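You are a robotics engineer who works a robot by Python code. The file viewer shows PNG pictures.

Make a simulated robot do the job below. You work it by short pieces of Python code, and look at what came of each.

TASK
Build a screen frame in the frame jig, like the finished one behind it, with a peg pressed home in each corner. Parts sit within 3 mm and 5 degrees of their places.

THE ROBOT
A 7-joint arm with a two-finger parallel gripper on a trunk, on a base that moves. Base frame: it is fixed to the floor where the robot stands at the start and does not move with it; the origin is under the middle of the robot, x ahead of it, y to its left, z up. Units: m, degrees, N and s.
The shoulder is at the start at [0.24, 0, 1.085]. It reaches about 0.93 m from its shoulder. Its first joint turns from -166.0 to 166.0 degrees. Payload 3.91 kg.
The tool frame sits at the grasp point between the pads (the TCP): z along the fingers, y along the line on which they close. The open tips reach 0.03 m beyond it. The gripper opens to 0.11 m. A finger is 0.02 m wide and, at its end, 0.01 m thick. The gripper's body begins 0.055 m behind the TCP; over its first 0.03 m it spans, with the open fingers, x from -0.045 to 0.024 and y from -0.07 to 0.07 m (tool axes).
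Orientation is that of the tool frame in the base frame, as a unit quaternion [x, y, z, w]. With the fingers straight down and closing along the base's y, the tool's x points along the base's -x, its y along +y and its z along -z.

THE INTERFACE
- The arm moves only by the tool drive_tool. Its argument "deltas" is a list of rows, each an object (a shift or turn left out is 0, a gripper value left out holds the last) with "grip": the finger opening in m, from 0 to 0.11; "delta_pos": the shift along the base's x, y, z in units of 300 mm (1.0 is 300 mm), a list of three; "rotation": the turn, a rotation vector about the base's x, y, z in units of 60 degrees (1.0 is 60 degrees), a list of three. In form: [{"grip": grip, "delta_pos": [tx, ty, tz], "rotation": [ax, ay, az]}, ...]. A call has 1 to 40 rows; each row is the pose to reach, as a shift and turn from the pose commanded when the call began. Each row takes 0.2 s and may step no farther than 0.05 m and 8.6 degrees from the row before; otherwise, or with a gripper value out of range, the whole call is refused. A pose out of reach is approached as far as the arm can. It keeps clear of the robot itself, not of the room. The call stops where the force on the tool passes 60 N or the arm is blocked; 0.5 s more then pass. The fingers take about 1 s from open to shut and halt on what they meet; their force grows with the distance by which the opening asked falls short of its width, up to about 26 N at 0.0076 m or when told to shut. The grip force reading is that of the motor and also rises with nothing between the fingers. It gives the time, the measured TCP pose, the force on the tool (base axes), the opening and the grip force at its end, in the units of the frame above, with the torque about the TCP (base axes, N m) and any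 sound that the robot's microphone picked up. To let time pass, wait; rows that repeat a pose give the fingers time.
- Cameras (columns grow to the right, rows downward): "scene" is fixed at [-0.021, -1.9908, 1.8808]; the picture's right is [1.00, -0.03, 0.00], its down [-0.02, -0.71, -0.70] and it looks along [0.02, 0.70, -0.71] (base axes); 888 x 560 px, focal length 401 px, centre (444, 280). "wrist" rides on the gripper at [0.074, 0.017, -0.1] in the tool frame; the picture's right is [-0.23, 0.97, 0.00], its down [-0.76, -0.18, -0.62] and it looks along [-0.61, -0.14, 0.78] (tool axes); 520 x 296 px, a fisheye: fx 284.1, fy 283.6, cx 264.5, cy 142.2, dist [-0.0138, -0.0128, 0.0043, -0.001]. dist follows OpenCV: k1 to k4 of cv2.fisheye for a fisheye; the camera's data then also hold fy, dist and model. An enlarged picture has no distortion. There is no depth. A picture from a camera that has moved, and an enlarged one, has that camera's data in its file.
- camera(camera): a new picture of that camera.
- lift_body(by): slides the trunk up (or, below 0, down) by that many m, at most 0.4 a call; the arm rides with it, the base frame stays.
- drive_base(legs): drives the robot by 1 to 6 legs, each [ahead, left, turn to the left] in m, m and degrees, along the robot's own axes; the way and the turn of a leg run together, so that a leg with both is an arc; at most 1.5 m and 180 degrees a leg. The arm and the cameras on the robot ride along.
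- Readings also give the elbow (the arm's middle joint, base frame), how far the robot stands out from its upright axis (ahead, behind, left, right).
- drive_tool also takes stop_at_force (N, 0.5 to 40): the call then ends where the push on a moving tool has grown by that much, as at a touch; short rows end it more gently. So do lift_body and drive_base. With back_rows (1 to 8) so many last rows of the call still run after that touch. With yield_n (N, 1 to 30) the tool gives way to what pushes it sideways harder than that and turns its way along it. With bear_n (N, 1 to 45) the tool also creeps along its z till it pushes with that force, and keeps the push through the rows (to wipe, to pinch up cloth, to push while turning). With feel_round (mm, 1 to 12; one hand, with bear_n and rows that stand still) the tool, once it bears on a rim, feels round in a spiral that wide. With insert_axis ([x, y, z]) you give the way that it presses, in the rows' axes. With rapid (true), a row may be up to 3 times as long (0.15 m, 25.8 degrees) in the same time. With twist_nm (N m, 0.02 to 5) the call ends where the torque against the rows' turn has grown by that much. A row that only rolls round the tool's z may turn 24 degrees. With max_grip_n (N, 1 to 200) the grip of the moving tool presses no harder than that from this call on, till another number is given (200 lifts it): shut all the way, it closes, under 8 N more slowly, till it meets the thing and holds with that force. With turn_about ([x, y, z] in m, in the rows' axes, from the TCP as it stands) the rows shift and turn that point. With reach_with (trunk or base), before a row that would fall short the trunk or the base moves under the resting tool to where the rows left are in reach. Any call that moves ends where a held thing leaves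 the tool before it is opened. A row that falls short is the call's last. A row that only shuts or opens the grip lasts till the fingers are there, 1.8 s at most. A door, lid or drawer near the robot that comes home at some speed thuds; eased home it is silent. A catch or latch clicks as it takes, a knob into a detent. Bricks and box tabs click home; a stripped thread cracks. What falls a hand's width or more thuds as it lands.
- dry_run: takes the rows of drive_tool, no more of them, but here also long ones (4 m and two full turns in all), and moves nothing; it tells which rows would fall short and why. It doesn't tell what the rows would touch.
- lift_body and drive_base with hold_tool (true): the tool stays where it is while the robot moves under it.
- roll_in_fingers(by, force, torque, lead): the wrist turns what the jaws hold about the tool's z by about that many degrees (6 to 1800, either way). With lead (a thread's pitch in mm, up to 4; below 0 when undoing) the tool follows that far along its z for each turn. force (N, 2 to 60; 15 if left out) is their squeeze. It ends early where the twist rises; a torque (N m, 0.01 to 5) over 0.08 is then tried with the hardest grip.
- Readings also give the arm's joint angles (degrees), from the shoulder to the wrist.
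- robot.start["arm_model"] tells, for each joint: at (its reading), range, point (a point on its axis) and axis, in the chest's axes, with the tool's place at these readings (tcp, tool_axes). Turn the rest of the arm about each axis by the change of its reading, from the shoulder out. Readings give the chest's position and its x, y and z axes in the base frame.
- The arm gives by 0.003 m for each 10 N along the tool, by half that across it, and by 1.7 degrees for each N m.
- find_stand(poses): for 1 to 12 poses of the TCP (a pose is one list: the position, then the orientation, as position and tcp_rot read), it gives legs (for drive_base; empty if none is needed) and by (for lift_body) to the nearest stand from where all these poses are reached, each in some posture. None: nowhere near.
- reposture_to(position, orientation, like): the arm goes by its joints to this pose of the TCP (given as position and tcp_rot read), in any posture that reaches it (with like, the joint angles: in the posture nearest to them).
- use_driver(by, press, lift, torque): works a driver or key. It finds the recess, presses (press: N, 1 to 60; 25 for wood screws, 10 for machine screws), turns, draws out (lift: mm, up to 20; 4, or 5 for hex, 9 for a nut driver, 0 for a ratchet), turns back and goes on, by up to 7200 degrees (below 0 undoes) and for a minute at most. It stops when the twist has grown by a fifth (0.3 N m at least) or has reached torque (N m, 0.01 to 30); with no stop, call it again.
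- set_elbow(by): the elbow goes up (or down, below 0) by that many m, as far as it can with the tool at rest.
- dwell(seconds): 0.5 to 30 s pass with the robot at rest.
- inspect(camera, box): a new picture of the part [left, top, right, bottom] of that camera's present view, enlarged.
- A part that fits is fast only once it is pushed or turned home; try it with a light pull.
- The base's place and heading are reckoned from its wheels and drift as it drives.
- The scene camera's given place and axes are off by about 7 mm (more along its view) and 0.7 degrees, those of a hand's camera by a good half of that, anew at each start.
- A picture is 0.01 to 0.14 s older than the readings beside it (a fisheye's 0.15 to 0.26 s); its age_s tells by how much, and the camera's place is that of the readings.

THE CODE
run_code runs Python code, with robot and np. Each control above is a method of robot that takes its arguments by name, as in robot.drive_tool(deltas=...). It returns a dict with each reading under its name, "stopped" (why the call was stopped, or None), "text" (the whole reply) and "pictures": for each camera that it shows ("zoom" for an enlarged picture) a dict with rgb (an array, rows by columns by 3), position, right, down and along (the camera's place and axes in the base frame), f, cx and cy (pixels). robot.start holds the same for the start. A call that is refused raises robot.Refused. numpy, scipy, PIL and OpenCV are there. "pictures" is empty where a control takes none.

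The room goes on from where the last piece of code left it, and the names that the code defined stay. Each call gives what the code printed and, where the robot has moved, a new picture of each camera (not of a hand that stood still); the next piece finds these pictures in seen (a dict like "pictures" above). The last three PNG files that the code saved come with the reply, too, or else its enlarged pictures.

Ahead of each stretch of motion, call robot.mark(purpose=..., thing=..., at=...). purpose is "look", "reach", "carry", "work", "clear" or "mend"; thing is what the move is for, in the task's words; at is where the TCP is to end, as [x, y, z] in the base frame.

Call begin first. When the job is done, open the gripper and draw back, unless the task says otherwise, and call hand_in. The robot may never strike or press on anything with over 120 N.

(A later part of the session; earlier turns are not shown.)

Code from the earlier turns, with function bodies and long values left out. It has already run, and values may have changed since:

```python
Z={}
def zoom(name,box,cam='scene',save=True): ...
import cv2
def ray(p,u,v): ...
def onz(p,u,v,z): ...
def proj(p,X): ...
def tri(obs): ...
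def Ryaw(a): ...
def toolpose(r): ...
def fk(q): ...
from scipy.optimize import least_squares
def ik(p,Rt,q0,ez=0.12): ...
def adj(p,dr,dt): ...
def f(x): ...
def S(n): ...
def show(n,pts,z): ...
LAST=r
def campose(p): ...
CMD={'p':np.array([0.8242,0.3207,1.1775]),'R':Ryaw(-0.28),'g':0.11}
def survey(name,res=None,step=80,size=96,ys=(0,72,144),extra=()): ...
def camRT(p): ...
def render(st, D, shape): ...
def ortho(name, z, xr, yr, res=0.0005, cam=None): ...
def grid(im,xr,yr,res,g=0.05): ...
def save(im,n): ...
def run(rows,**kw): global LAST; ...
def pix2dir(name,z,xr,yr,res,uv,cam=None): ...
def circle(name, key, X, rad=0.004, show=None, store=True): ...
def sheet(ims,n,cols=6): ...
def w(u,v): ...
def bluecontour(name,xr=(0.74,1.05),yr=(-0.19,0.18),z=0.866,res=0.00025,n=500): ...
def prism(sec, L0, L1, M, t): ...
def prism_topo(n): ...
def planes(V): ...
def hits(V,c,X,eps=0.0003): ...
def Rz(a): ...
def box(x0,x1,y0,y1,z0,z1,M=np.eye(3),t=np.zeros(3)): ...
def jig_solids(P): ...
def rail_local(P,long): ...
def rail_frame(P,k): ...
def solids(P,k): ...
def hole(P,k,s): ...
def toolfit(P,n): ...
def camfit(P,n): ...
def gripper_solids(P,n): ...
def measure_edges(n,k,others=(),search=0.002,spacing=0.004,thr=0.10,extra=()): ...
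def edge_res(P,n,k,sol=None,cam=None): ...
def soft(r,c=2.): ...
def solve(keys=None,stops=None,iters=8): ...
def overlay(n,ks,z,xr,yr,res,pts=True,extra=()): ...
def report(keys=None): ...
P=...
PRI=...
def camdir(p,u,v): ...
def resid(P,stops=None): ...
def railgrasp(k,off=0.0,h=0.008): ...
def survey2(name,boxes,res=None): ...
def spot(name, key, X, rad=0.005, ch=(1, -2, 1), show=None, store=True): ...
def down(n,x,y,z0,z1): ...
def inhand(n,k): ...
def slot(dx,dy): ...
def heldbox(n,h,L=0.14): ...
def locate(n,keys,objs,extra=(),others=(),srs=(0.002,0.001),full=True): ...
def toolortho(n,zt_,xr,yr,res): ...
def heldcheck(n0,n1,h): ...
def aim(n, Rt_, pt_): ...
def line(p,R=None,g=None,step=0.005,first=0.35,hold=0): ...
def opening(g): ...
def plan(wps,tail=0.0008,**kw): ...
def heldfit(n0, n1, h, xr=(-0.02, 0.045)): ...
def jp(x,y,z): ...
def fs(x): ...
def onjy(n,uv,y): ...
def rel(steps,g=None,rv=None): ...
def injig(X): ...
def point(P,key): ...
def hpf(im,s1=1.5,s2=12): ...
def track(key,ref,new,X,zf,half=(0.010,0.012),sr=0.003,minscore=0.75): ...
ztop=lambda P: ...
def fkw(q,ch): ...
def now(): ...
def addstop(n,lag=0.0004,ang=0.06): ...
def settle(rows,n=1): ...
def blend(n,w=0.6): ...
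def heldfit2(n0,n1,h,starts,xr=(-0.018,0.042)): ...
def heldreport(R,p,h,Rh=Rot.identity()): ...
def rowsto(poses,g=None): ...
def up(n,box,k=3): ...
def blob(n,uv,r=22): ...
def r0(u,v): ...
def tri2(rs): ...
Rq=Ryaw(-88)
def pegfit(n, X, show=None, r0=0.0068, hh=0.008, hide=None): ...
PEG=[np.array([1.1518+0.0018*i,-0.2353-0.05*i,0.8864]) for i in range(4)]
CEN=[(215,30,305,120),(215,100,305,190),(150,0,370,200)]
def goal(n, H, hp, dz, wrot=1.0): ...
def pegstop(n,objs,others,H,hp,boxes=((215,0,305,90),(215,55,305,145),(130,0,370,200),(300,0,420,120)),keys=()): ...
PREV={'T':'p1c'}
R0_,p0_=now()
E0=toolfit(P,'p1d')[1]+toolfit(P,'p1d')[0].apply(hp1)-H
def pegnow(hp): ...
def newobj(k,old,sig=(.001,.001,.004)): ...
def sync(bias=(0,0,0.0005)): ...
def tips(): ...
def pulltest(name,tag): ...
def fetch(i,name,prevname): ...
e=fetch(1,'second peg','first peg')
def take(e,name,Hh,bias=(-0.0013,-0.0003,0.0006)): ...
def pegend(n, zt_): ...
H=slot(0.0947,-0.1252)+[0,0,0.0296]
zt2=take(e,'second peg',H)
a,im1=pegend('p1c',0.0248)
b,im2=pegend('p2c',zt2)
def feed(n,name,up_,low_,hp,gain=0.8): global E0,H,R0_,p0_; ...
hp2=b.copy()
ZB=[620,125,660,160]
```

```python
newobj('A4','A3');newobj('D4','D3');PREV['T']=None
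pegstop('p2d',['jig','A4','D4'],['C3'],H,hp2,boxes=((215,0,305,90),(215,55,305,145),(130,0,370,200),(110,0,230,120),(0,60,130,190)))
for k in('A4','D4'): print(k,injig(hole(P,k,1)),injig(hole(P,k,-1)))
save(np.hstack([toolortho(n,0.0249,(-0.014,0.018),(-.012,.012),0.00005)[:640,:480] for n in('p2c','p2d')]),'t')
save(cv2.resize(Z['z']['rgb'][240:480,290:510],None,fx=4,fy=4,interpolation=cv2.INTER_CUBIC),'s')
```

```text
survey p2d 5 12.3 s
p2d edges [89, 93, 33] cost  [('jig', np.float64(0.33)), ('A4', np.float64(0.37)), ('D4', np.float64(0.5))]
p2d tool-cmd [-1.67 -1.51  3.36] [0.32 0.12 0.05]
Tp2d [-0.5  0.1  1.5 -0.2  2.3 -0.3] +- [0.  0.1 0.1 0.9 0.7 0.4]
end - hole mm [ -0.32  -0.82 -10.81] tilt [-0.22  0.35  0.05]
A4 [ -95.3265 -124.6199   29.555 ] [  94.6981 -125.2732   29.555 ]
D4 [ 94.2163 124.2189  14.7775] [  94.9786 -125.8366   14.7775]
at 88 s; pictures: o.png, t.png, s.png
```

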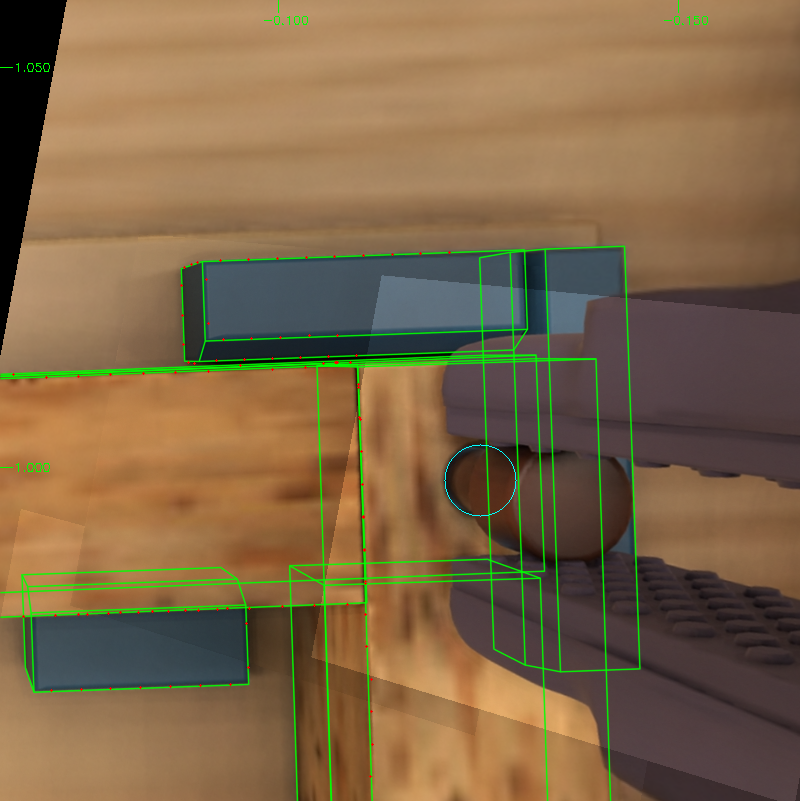

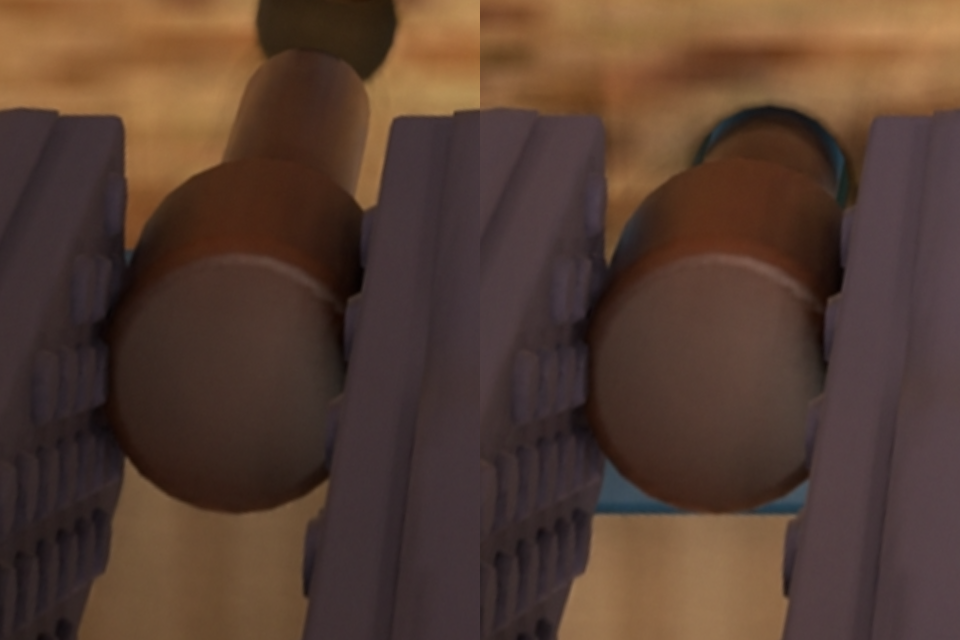

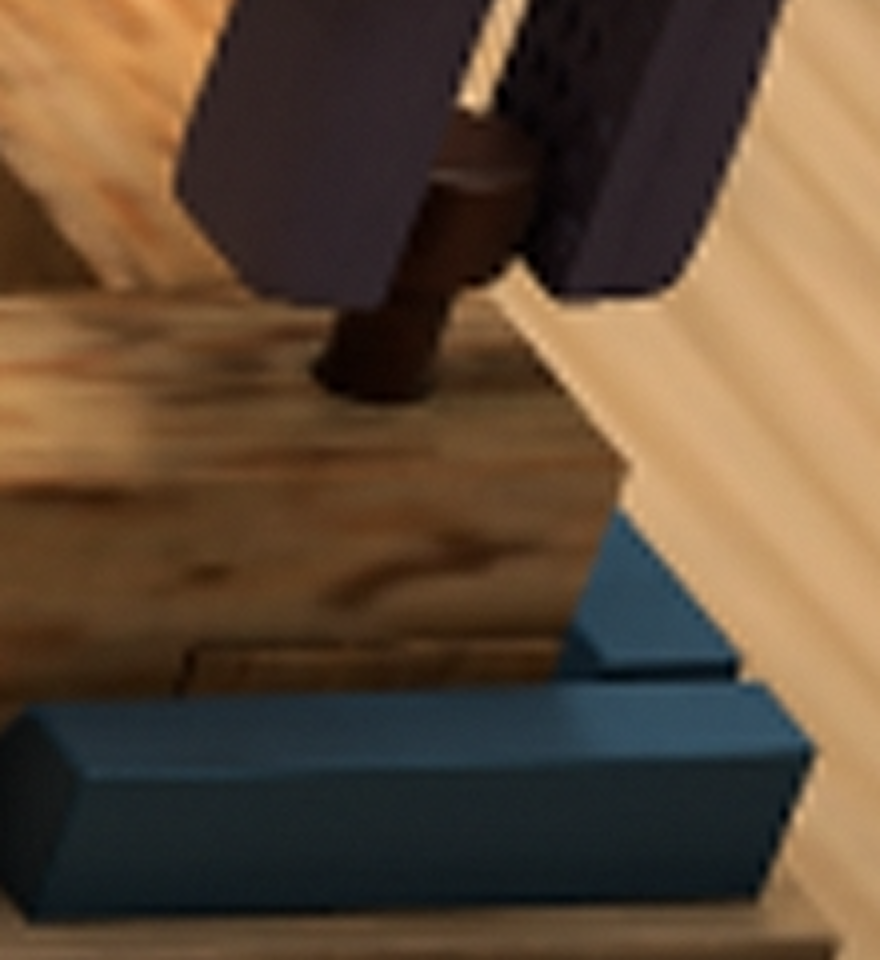

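```python
def presshome(name,seat=2.5,lat=(0,0)):
    t=tips();F=LAST['wrist_force'][2];up_=19.3-t+max(F,0)*0.3;print('tips',t,'lift',up_);x,y=lat
    robot.mark(purpose='work',thing=name,at=list(map(float,now()[1]+[0,0,(8-t)/1000])))
    rows=(rel([(x,y,-seat),(x,y,-seat)]) if seat else [])+rel([(x,y,0.3)])+rel([(x,y,0.3),(x,y,up_*0.6),(x,y,up_),(x,y,up_)],g=0.021)+rel([(x,y,up_)],g=0.0)
    r=run(rows);print('tips',tips())
    assert r['opening']<0.002 and abs(r['wrist_force'][2])<3
    zoom('v0',ZB,save=False)
    r=run(rel([(0,0,0)]*7),bear_n=40);print('tips',tips())
    zoom('v1',ZB,save=False);return r
r=presshome('second peg',lat=(0,-0.3))
def pair(a,b,box): save(np.hstack([cv2.resize(Z[n]['rgb'][box[1]:box[3],box[0]:box[2]],None,fx=3,fy=3,interpolation=cv2.INTER_CUBIC) for n in(a,b)]),'s')
pair('v0','v1',(280,220,520,480))
```

```text
tips 9.830044724267406 lift 10.699955275732595
8 rows | stopped None | t 91.2 pos [0.9984, -0.1247, 0.9418] cmd [ 1.0001 -0.1237  0.9403] rot [0.694, 0.72, -0.003, 0.001] F [0.2, -0.1, 0.2] M [0.01, -0.01, 0.03] open 0.0001 20.9 q [60.4, 100.8, -87.3, 108.2, -79.0, 89.5, -44.4] elbow [0.7311, -0.3631, 1.143]
  > mean force: [-0.03, -0.08, -0.02]
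  > joints allow a turn about the tool's z of: [220.0, -120.0]
tips 18.7258553552202
v0 {'f': 6411.3, 'cx': -2692.0, 'cy': 2480.0}
7 rows | stopped None | t 92.8 pos [0.9978, -0.125, 0.9298] cmd [ 1.0001 -0.1237  0.9403] rot [0.694, 0.72, 0.002, 0.007] F [1.4, -2.1, 39.9] M [-0.08, -0.02, -0.01] open 0.0001 20.1 q [60.5, 99.9, -88.5, 108.8, -80.9, 88.1, -44.0] elbow [0.731, -0.3659, 1.1379]
  > mean force: [1.1, -1.16, 21.04]
  > joints allow a turn about the tool's z of: [220.0, -120.0]
  > heard: snap
tips 7.6849890358150486
v1 {'f': 6411.3, 'cx': -2692.0, 'cy': 2480.0}
at 93 s; pictures: scene, wrist, s.png
```

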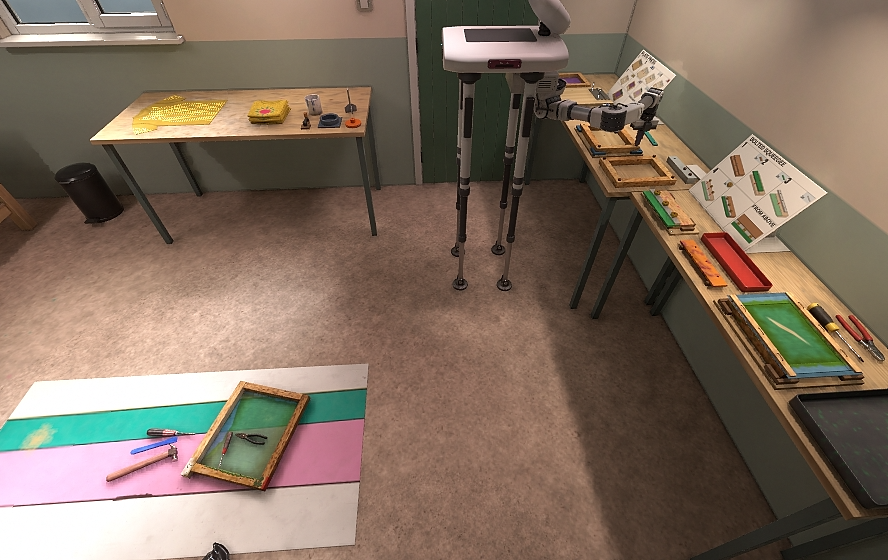

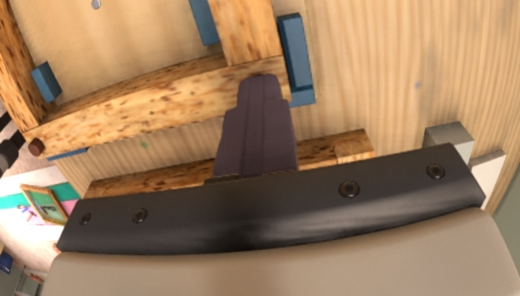

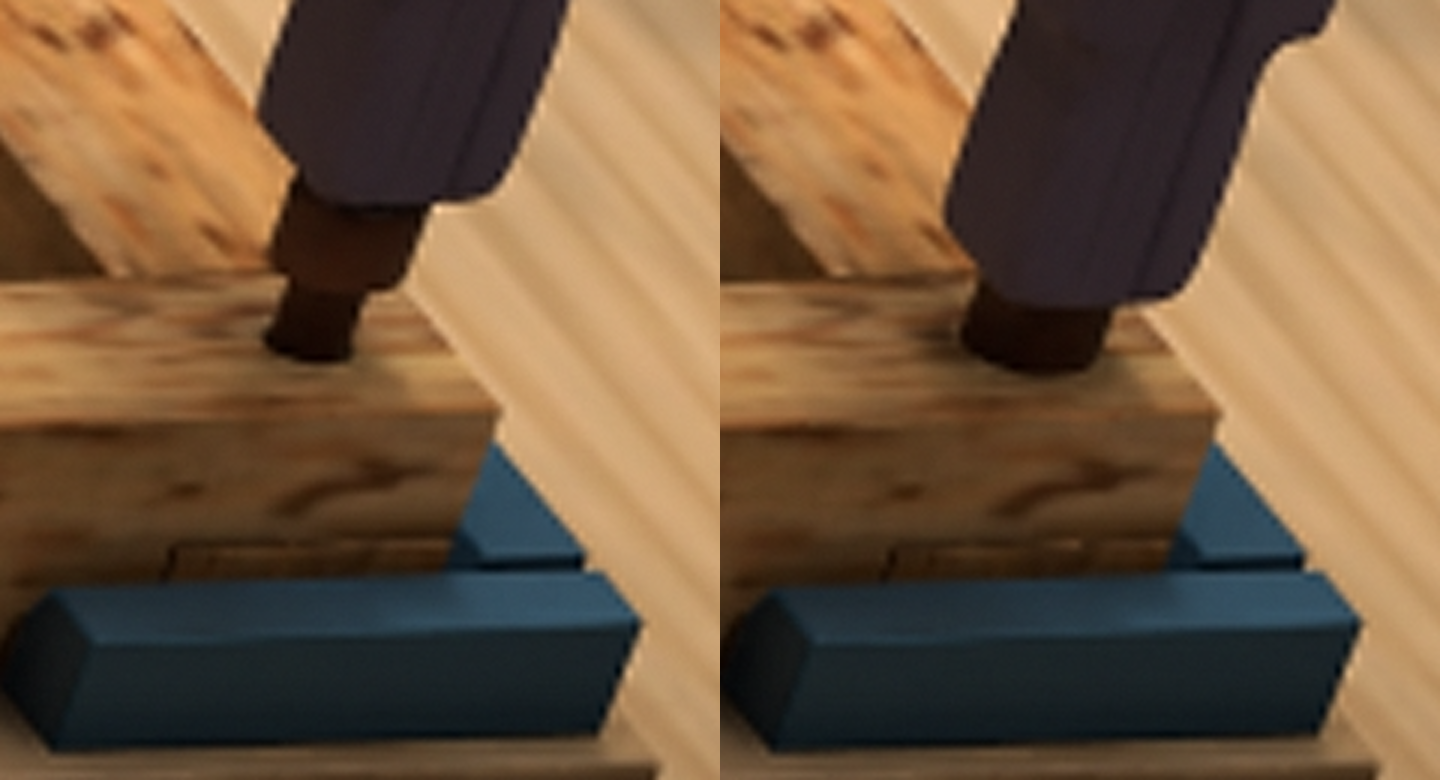

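```python
def pulltest(name,tag):
    CMD['p'][2]=now()[1][2]-0.0125
    robot.mark(purpose='work',thing=name,at=list(map(float,now()[1]+[0,0,-0.006])))
    run(rel([(0,0,8),(0,0,13)])+rel([(0,0,13)],g=0.021));sync();t=tips();print('tips',t)
    run(rel([(0,0,2.4-t)]*2)+rel([(0,0,2.4-t)],g=0.0));t0=tips();print('tips',t0)
    zoom(tag+'0',ZB,save=False)
    r=run(rel([(0,0,1.2),(0,0,2.2),(0,0,2.2),(0,0,2.2)]),stop_at_force=8);print('tips',tips(),'rise',tips()-t0)
    zoom(tag+'1',ZB,save=False)
    return r
pulltest('second peg','u');pair('u0','u1',(280,220,520,480))
```

```text
3 rows | stopped None | t 94.0 pos [0.9966, -0.1234, 0.927] cmd [ 1.0001 -0.1237  0.9299] rot [0.694, 0.72, 0.0, 0.001] F [1.2, -0.3, -0.7] M [-0.01, -0.01, -0.02] open 0.0211 0.0 q [60.6, 99.8, -88.7, 109.2, -80.4, 88.1, -43.9] elbow [0.7323, -0.3688, 1.1366]
  > joints allow a turn about the tool's z of: [220.0, -120.0]
tips 4.230374125998582
3 rows | stopped None | t 95.4 pos [0.998, -0.1254, 0.9242] cmd [ 1.0001 -0.1237  0.9236] rot [0.694, 0.72, 0.0, 0.002] F [3.1, 0.7, -0.2] M [0.0, -0.07, 0.0] open 0.0125 25.5 q [60.7, 99.6, -89.0, 109.1, -80.8, 87.8, -44.0] elbow [0.7331, -0.3691, 1.1377]
  > mean force: [1.86, -0.12, -0.19]
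  > joints allow a turn about the tool's z of: [220.0, -120.0]
tips 1.4982506253954364
u0 {'f': 6411.3, 'cx': -2692.0, 'cy': 2480.0}
4 rows | stopped None | t 96.4 pos [0.998, -0.1253, 0.9242] cmd [ 1.0001 -0.1237  0.9258] rot [0.694, 0.72, 0.0, 0.002] F [3.1, -0.2, -2.8] M [-0.07, -0.14, -0.06] open 0.0125 25.8 q [60.7, 99.7, -88.8, 109.2, -80.7, 87.9, -44.0] elbow [0.7276, -0.3697, 1.1352]
  > mean force: [2.98, 0.3, -2.36]
  > joints allow a turn about the tool's z of: [220.0, -120.0]
tips 3.295998379494902 rise 1.7977477540994657
u1 {'f': 6411.3, 'cx': -2692.0, 'cy': 2480.0}
at 96 s; pictures: scene, wrist, s.png
```

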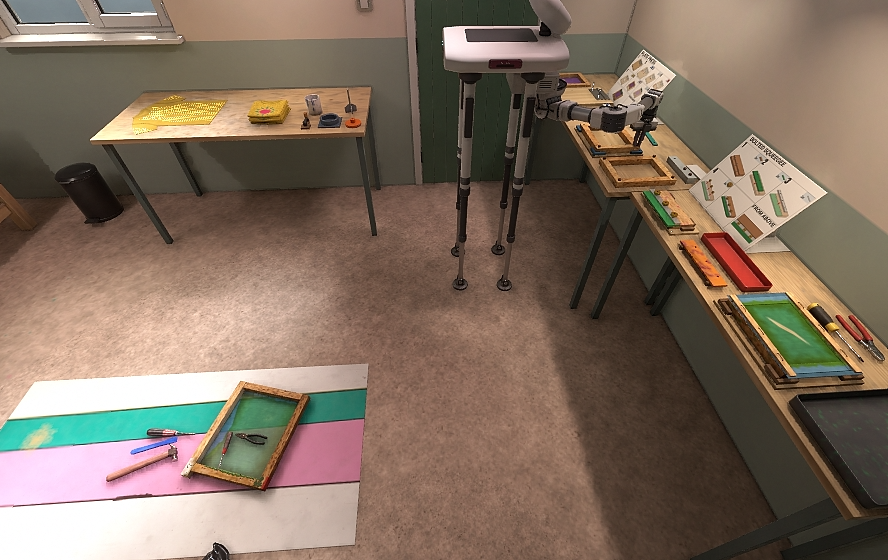

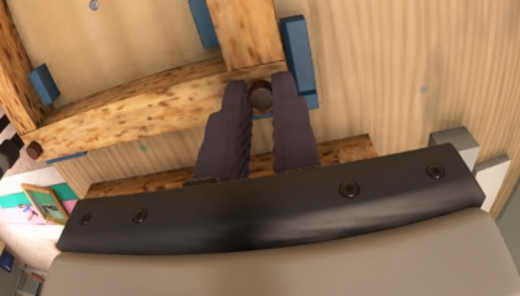

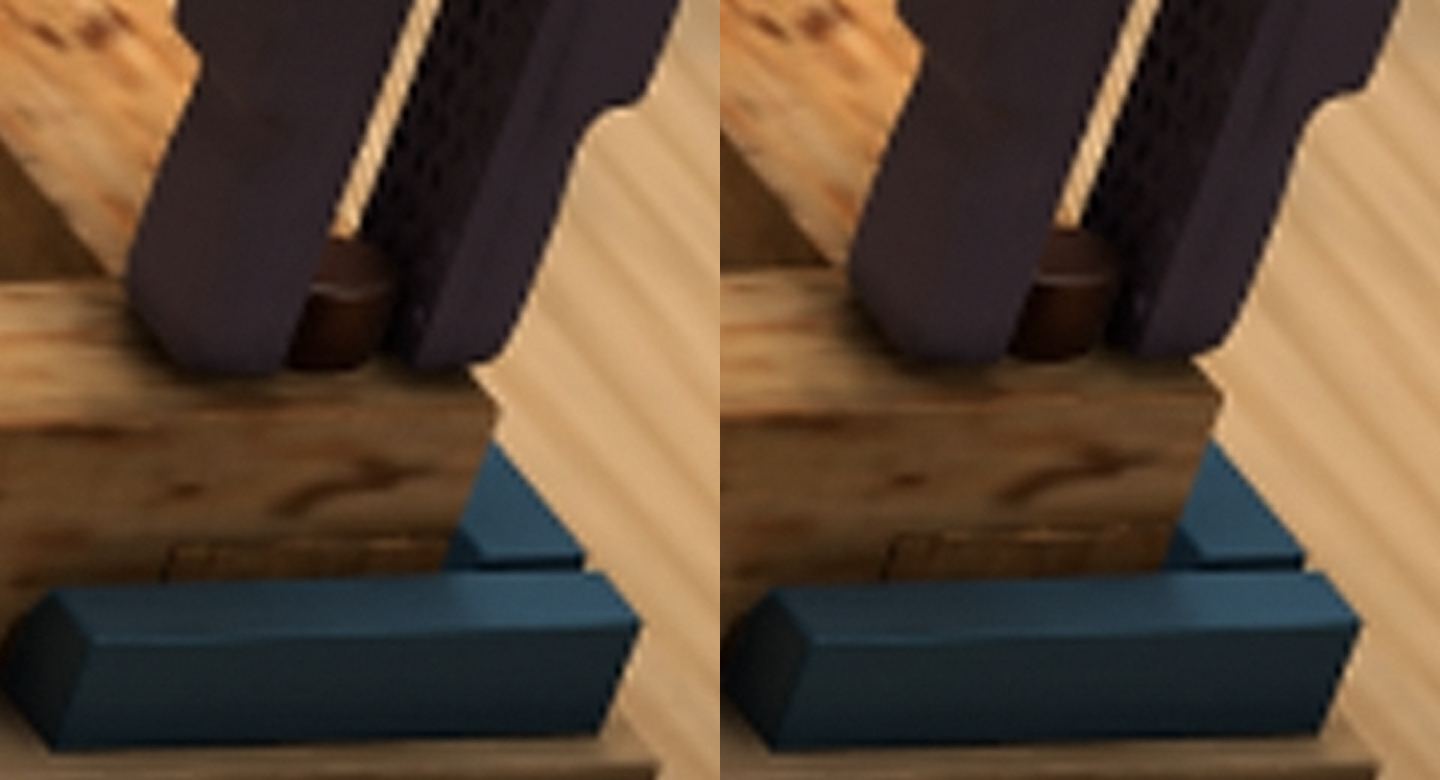

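```python
robot.mark(purpose='work',thing='second peg',at=list(map(float,now()[1]+[0,0,-0.002])))
run(rel([(0,0,-2.8)]));print(tips())
e=fetch(2,'third peg','second peg')
zoom('frame',[580,115,665,170])
```

```text
1 rows | stopped None | t 97.0 pos [0.9978, -0.125, 0.9242] cmd [ 1.0001 -0.1237  0.923 ] rot [0.694, 0.72, 0.0, 0.001] F [2.8, -1.0, 0.7] M [-0.02, -0.13, -0.04] open 0.0125 26.2 q [60.7, 99.5, -89.0, 109.1, -80.8, 87.8, -44.0] elbow [0.7305, -0.37, 1.1363]
  > joints allow a turn about the tool's z of: [220.0, -120.0]
1.2251981485305041
1 rows | stopped None | t 97.7 pos [0.9981, -0.1247, 0.9231] cmd [ 1.0001 -0.1237  0.923 ] rot [0.694, 0.72, -0.003, -0.002] F [1.0, -0.1, -0.1] M [0.01, 0.02, 0.01] open 0.0298 0.0 q [60.6, 99.6, -89.0, 108.9, -80.4, 88.1, -44.1] elbow [0.7305, -0.37, 1.1363]
  > mean force: [1.75, -0.12, 0.15]
  > joints allow a turn about the tool's z of: [220.0, -120.0]
12 rows | stopped None | t 100.4 pos [1.154, -0.3341, 0.9109] cmd [ 1.1567 -0.3332  0.9118] rot [0.694, 0.72, -0.003, -0.002] F [0.9, 1.1, 0.3] M [0.02, 0.0, 0.02] open 0.0298 0.0 q [47.4, 95.1, -93.0, 50.8, -84.2, 91.3, -89.0] elbow [0.7918, -0.3186, 1.1059]
  > joints allow a turn about the tool's z of: [260.0, -80.0]
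fk-target [-0.1412  0.7124 -1.8632] [-0.0693  0.3912  0.0326]
survey p3b 3 6.9 s
[ 1.1573 -0.3344  0.8864] 0.0069001587820374435 head top in tool [-0.8621  2.162  23.7234]
frame {'f': 4079.9, 'cx': -1373.5, 'cy': 1680.0}
at 100 s; pictures: scene, wrist, c.png, frame.png
```

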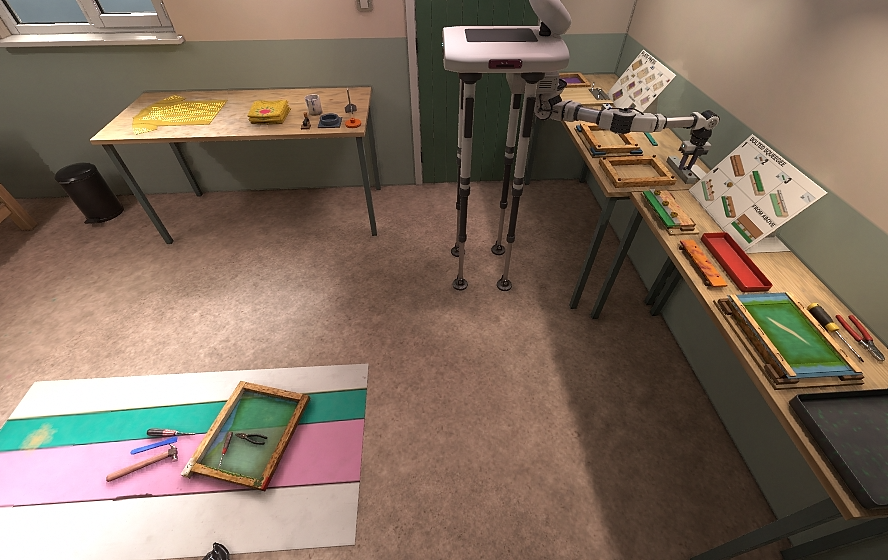

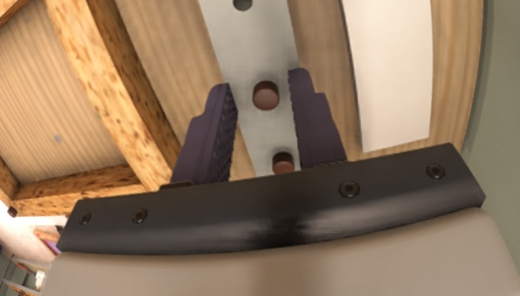

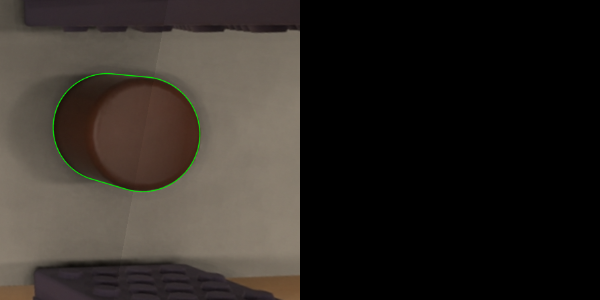

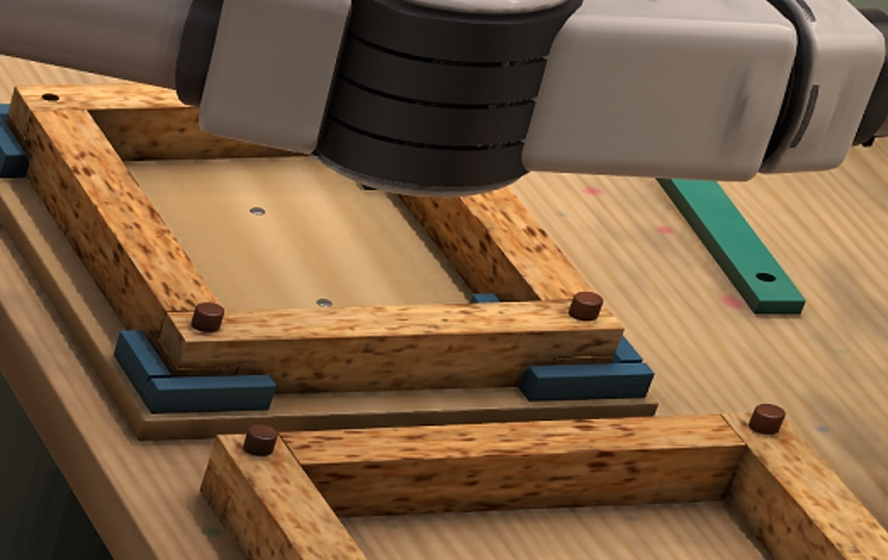

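```python
e[2]=24.4;e[0]-=0.3
H=slot(0.0946,0.1245)+[0,0,0.0296]
zt3=take(e,'third peg',H,bias=(-0.001,0.0,-0.0005))
newobj('B2','B1');newobj('D5','D2');P['D5'][:2]=slot(0.095,-0.0003)[:2];newobj('C4','C3');PREV['T']=None
hp3=np.array([0.0,0,zt3+0.030])
pegstop('p3c',['jig','B2','D5','C4'],[],H,hp3,boxes=((215,0,305,90),(215,55,305,145),(130,0,370,200),(110,0,230,120),(0,60,130,190),(290,0,380,90),(0,110,90,200)))
b,im2=pegend('p3c',zt3);print(b*1000);save(im2,'t')
for k in('B2','D5','C4'): print(k,injig(hole(P,k,1)),injig(hole(P,k,-1)))
```

```text
2 rows | stopped None | t 101.3 pos [1.158, -0.3338, 0.9117] cmd [ 1.1589 -0.3346  0.9128] rot [0.694, 0.72, -0.003, -0.002] F [0.2, 0.6, -0.7] M [-0.02, 0.02, 0.01] open 0.0127 25.7 q [46.7, 95.2, -93.0, 49.5, -84.2, 91.5, -89.7] elbow [0.7998, -0.314, 1.1027]
  > joints allow a turn about the tool's z of: [260.0, -80.0]
head top z in tool 25.636078860216127
18 rows | stopped None | t 105.2 pos [0.9883, 0.1261, 0.9554] cmd [0.9901 0.1243 0.9565] rot [0.694, 0.72, -0.003, -0.002] F [-0.1, -0.4, -0.4] M [-0.02, -0.01, 0.01] open 0.0127 25.9 q [28.0, 104.3, -89.2, 101.3, -75.5, 88.2, -19.2] elbow [0.8499, -0.2101, 1.1647]
  > joints allow a turn about the tool's z of: [200.0, -150.0]
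survey p3c 7 12.5 s
p3c edges [157, 111, 11, 44] cost  [('jig', np.float64(0.19)), ('B2', np.float64(0.28)), ('D5', np.float64(0.25)), ('C4', np.float64(0.33))]
p3c tool-cmd [-0.63  0.11  0.09] [0.42 0.11 0.04]
Tp3c [ 0.5  0.8  0.6 -0.  -0.5 -0.3] +- [0.1 0.1 0.2 0.9 0.9 0.4]
end - hole mm [ 0.04 -0.   11.59] tilt [-0.12  0.34  0.04]
[-0.4144  0.2038 55.6361]
B2 [-95.4928 125.2587  29.555 ] [ 94.5309 124.3879  29.555 ]
D5 [ 95.6426 124.6887  14.7775] [  95.7459 -125.3679   14.7775]
C4 [-95.6327 125.6169  14.7775] [ -95.4497 -124.4397   14.7775]
at 105 s; pictures: scene, wrist, o.png, t.png
```

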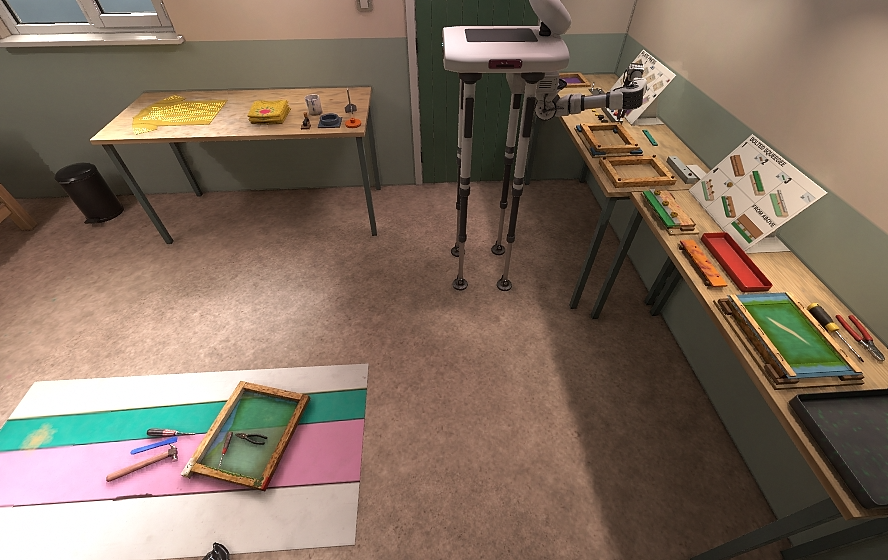

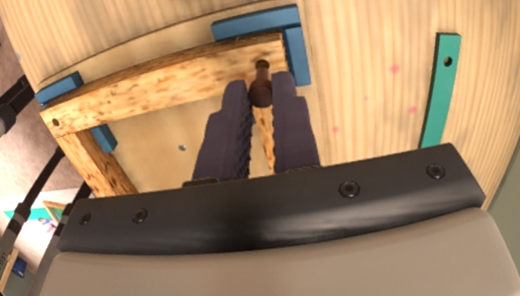

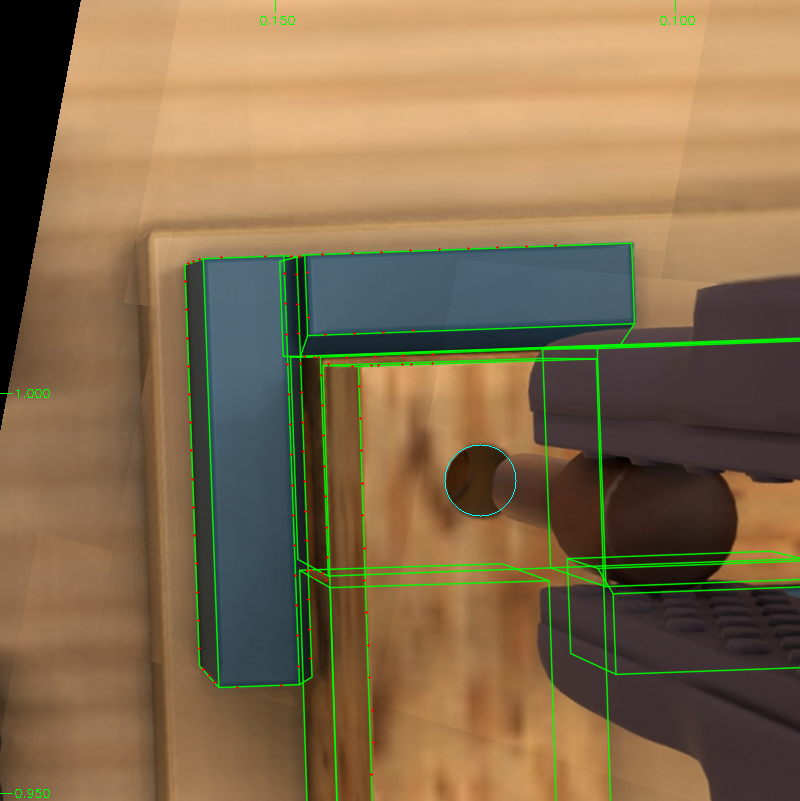

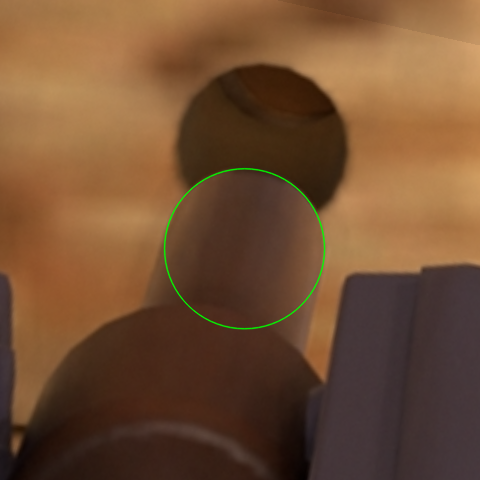

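```python
def feed(n,name,up_,low_,hp,gain=0.8):
    global R0_,p0_,E0,H
    H=up_.copy();Haim=0.7*up_+0.3*low_;Haim[2]=up_[2]
    d,rv=goal(n,Haim,hp,-0.0168,0);print(d)
    R0_,p0_=now();Rt,pt=toolfit(P,n);E0=pt+Rt.apply(hp)-H;lat=d[:2]*gain
    robot.mark(purpose='work',thing=name,at=list(map(float,CMD['p']+d/1000)))
    zs=[-1.5,-4.5,-8,-12,-16,-20]+[d[2]+5,d[2]+2.5,d[2],d[2],d[2]];zs=np.minimum.accumulate(zs)
    r=run(rel([[lat[0],lat[1],z] for z in zs]),stop_at_force=12)
    if r['stopped']: sync()
    print('end - hole',pegnow(hp));return r
hp3=b.copy()
r=feed('p3c','third peg',hole(P,'B2',-1),hole(P,'D5',1),hp3)
ZB=[600,105,640,140];zoom('z',ZB)
newobj('B3','B2');newobj('D6','D5');newobj('C5','C4');PREV['T']=None
pegstop('p3d',['jig','B3','D6','C5'],[],H,hp3,boxes=((215,0,305,90),(215,55,305,145),(130,0,370,200),(110,0,230,120),(0,60,130,190),(290,0,380,90)))
for k in('B3','D6','C5'): print(k,injig(hole(P,k,1)),injig(hole(P,k,-1)))
save(np.hstack([toolortho(n,0.0249,(-0.014,0.018),(-.012,.012),0.00005)[:640,:480] for n in('p3c','p3d')]),'t')
```

```text
[  0.0025   0.3985 -28.4319]
11 rows | stopped None | t 107.6 pos [0.9885, 0.1244, 0.9327] cmd [0.9901 0.1246 0.9281] rot [0.694, 0.72, -0.003, 0.0] F [-0.3, -0.6, 9.7] M [-0.01, -0.05, 0.02] open 0.0127 26.0 q [27.8, 102.6, -91.4, 102.2, -77.7, 86.2, -18.6] elbow [0.8556, -0.2097, 1.1546]
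  > mean force: [0.19, -0.66, 9.34]
  > joints allow a turn about the tool's z of: [200.0, -150.0]
end - hole [ -2.1   -0.03 -13.71]
z {'f': 6411.3, 'cx': -2372.0, 'cy': 2800.0}
survey p3d 6 11.4 s
p3d edges [143, 105, 7, 33] cost  [('jig', np.float64(0.5)), ('B3', np.float64(0.45)), ('D6', np.float64(0.19)), ('C5', np.float64(0.22))]
p3d tool-cmd [-2.56 -0.46  2.62] [ 0.43 -0.01  0.06]
Tp3d [ 1.1  0.3  0.  -0.1 -1.4 -1.2] +- [0.1 0.1 0.2 0.9 0.9 0.4]
end - hole mm [ -1.48  -0.55 -14.27] tilt [-0.11  0.21  0.06]
B3 [-95.5368 125.4194  29.555 ] [ 94.4872 124.6102  29.555 ]
D6 [ 97.3456 124.8927  14.7775] [  96.8993 -125.1636   14.7775]
C5 [-95.5842 125.6923  14.7775] [ -95.5088 -124.3643   14.7775]
at 108 s; pictures: scene, wrist, z.png, o.png, t.png
```

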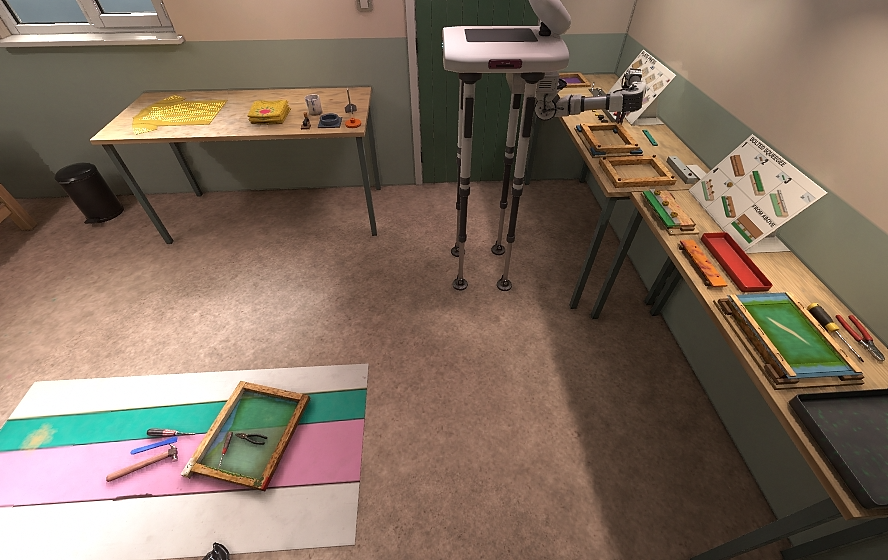

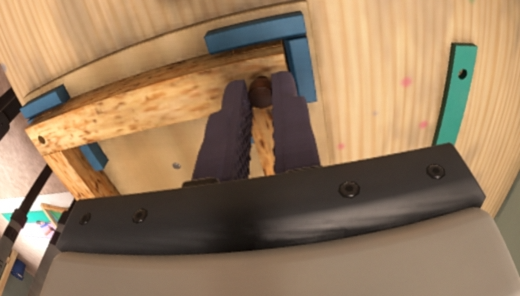

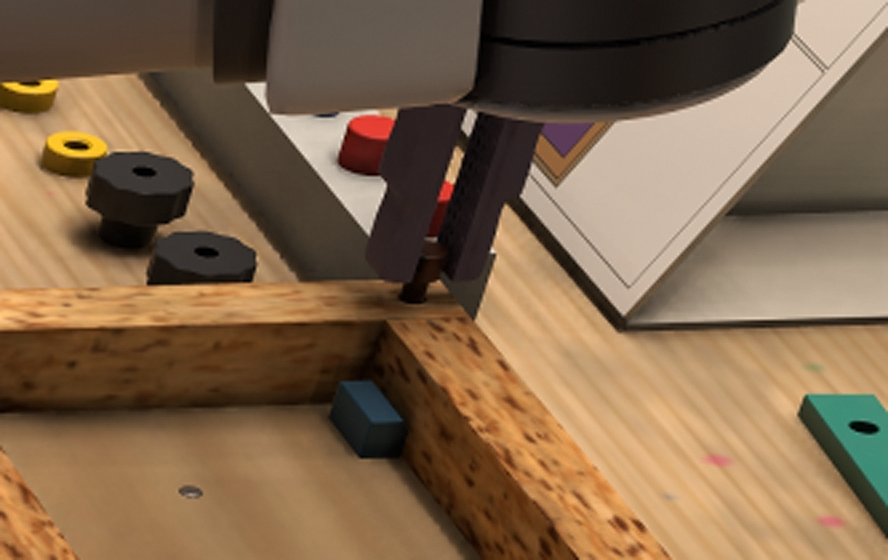

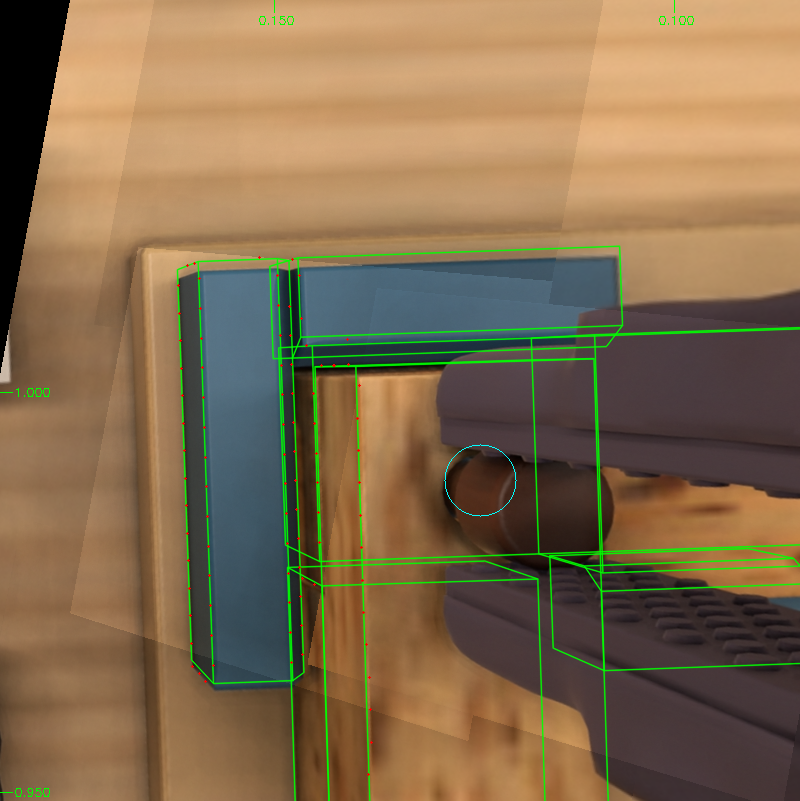

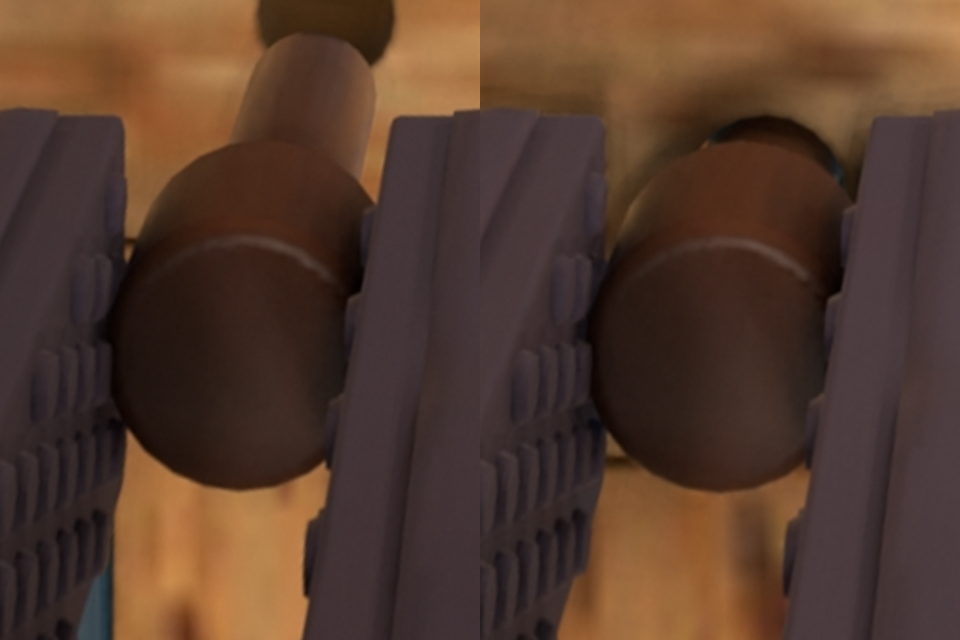

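```python
def presshome(name,lat=(0,0)):
    t=tips();F=max(LAST['wrist_force'][2],0);un=F*0.38;up_=19.3-t+un;print('tips',t,'lift',up_);x,y=lat
    robot.mark(purpose='work',thing=name,at=list(map(float,now()[1]+[0,0,(8-t)/1000])))
    rows=rel([(x,y,un*0.8)])+rel([(x,y,un*0.8),(x,y,un+(up_-un)*0.6),(x,y,up_),(x,y,up_)],g=0.021)+rel([(x,y,up_)],g=0.0)
    r=run(rows);print('tips',tips())
    assert r['opening']<0.002 and abs(r['wrist_force'][2])<3
    zoom('v0',ZB,save=False)
    r=run(rel([(0,0,0)]*7),bear_n=40);print('tips',tips())
    zoom('v1',ZB,save=False);return r
r=presshome('third peg');pair('v0','v1',(300,170,540,430))
```

```text
tips 9.041808733888711 lift 13.94419126611129
6 rows | stopped None | t 109.7 pos [0.987, 0.1236, 0.9412] cmd [0.9901 0.1246 0.9421] rot [0.694, 0.72, -0.003, 0.0] F [-0.3, -0.2, -0.3] M [-0.01, 0.03, -0.02] open 0.0 20.1 q [28.0, 103.4, -90.4, 102.2, -76.8, 86.9, -18.6] elbow [0.8545, -0.2097, 1.1606]
  > mean force: [-0.01, 0.02, 0.21]
  > joints allow a turn about the tool's z of: [200.0, -150.0]
tips 20.50083859275942
v0 {'f': 6411.3, 'cx': -2372.0, 'cy': 2800.0}
7 rows | stopped None | t 111.3 pos [0.9862, 0.1239, 0.93] cmd [0.9901 0.1246 0.9421] rot [0.695, 0.719, 0.004, 0.002] F [-1.5, -4.0, 40.0] M [-0.08, 0.04, -0.02] open 0.0 20.7 q [27.9, 102.4, -91.6, 102.5, -78.5, 85.6, -18.3] elbow [0.8557, -0.2112, 1.1539]
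  > mean force: [-0.37, -1.73, 20.2]
  > joints allow a turn about the tool's z of: [200.0, -150.0]
  > heard: snap
tips 7.106873294844274
v1 {'f': 6411.3, 'cx': -2372.0, 'cy': 2800.0}
at 111 s; pictures: scene, wrist, s.png
```

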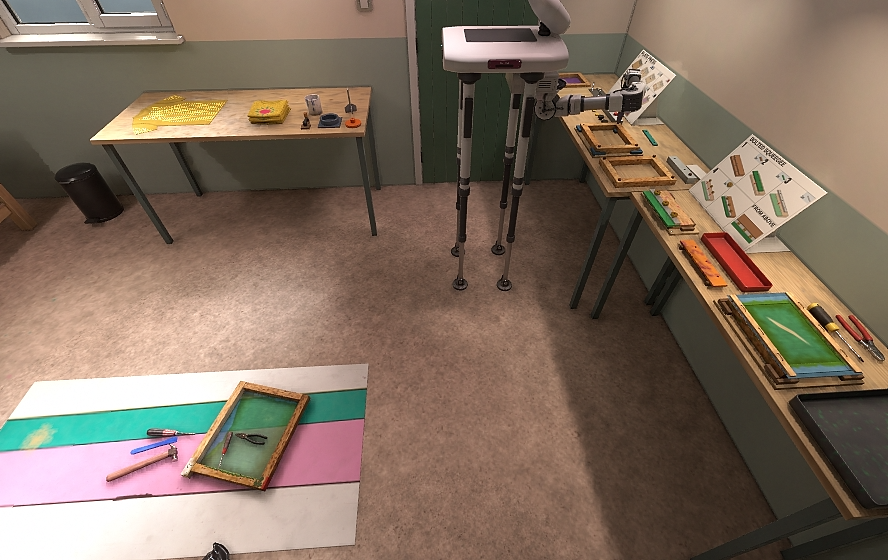

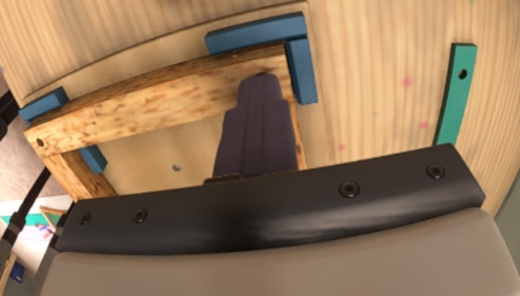

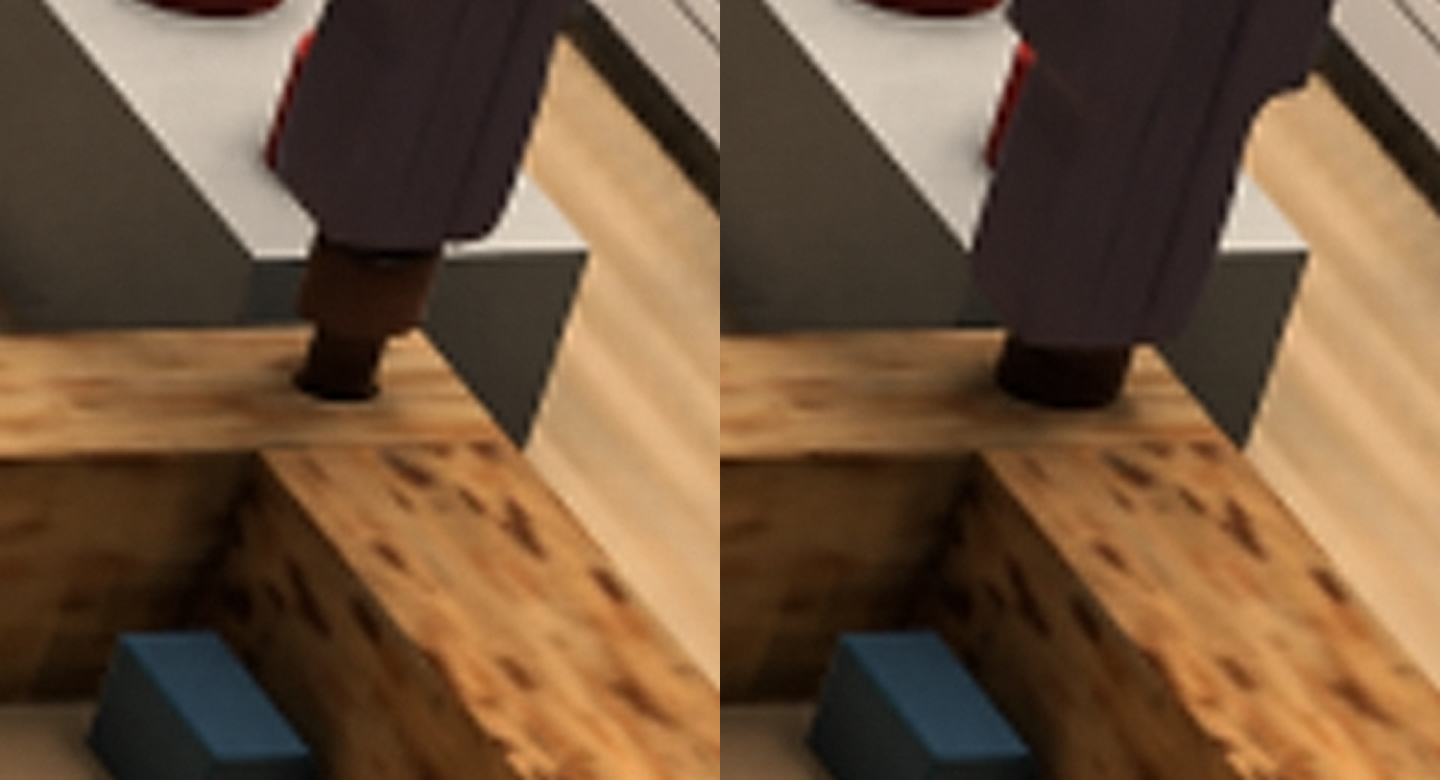

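```python
def pulltest(name,tag):
    CMD['p'][2]=now()[1][2]-0.015
    robot.mark(purpose='work',thing=name,at=list(map(float,now()[1]+[0,0,-0.005])))
    run(rel([(0,0,8),(0,0,14.5)])+rel([(0,0,14.5)],g=0.021));sync();t=tips();print('tips',t)
    run(rel([(0.6,0,2.4-t)]*2)+rel([(0.6,0,2.4-t)],g=0.0));t0=tips();print('tips',t0)
    zoom(tag+'0',ZB,save=False)
    r=run(rel([(0,0,1.2),(0,0,2.4),(0,0,2.4),(0,0,2.4)]),stop_at_force=8);print('tips',tips(),'rise',tips()-t0)
    zoom(tag+'1',ZB,save=False)
    return r
pulltest('third peg','u');pair('u0','u1',(300,210,540,470))
```

```text
3 rows | stopped None | t 112.6 pos [0.9864, 0.124, 0.9244] cmd [0.9901 0.1246 0.9283] rot [0.694, 0.72, -0.003, -0.002] F [0.4, -0.3, -0.2] M [0.0, -0.01, -0.01] open 0.021 0.0 q [27.8, 102.2, -91.9, 102.4, -78.1, 85.6, -18.5] elbow [0.8576, -0.2093, 1.1522]
  > joints allow a turn about the tool's z of: [200.0, -150.0]
tips 3.23257329051585
3 rows | stopped None | t 113.7 pos [0.9867, 0.1239, 0.9246] cmd [0.9907 0.1246 0.9236] rot [0.695, 0.719, -0.001, -0.002] F [0.5, 0.4, 0.7] M [-0.01, -0.01, 0.01] open 0.0123 26.5 q [27.9, 102.3, -91.9, 102.4, -78.2, 85.6, -18.5] elbow [0.8576, -0.2093, 1.1522]
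  > mean force: [0.65, 0.02, 0.08]
  > joints allow a turn about the tool's z of: [200.0, -150.0]
tips 3.874971632454649
u0 {'f': 6411.3, 'cx': -2372.0, 'cy': 2800.0}
4 rows | stopped None | t 114.7 pos [0.9892, 0.1262, 0.9259] cmd [0.9907 0.1246 0.926 ] rot [0.695, 0.719, -0.002, -0.002] F [-0.6, 0.3, -2.3] M [0.01, -0.04, -0.02] open 0.0123 25.7 q [27.8, 102.3, -91.8, 102.3, -78.1, 85.7, -18.4] elbow [0.8549, -0.2117, 1.1509]
  > mean force: [0.17, -0.63, -1.57]
  > joints allow a turn about the tool's z of: [200.0, -150.0]
tips 4.579572615688865 rise 0.7046009832342159
u1 {'f': 6411.3, 'cx': -2372.0, 'cy': 2800.0}
at 115 s; pictures: scene, wrist, s.png
```

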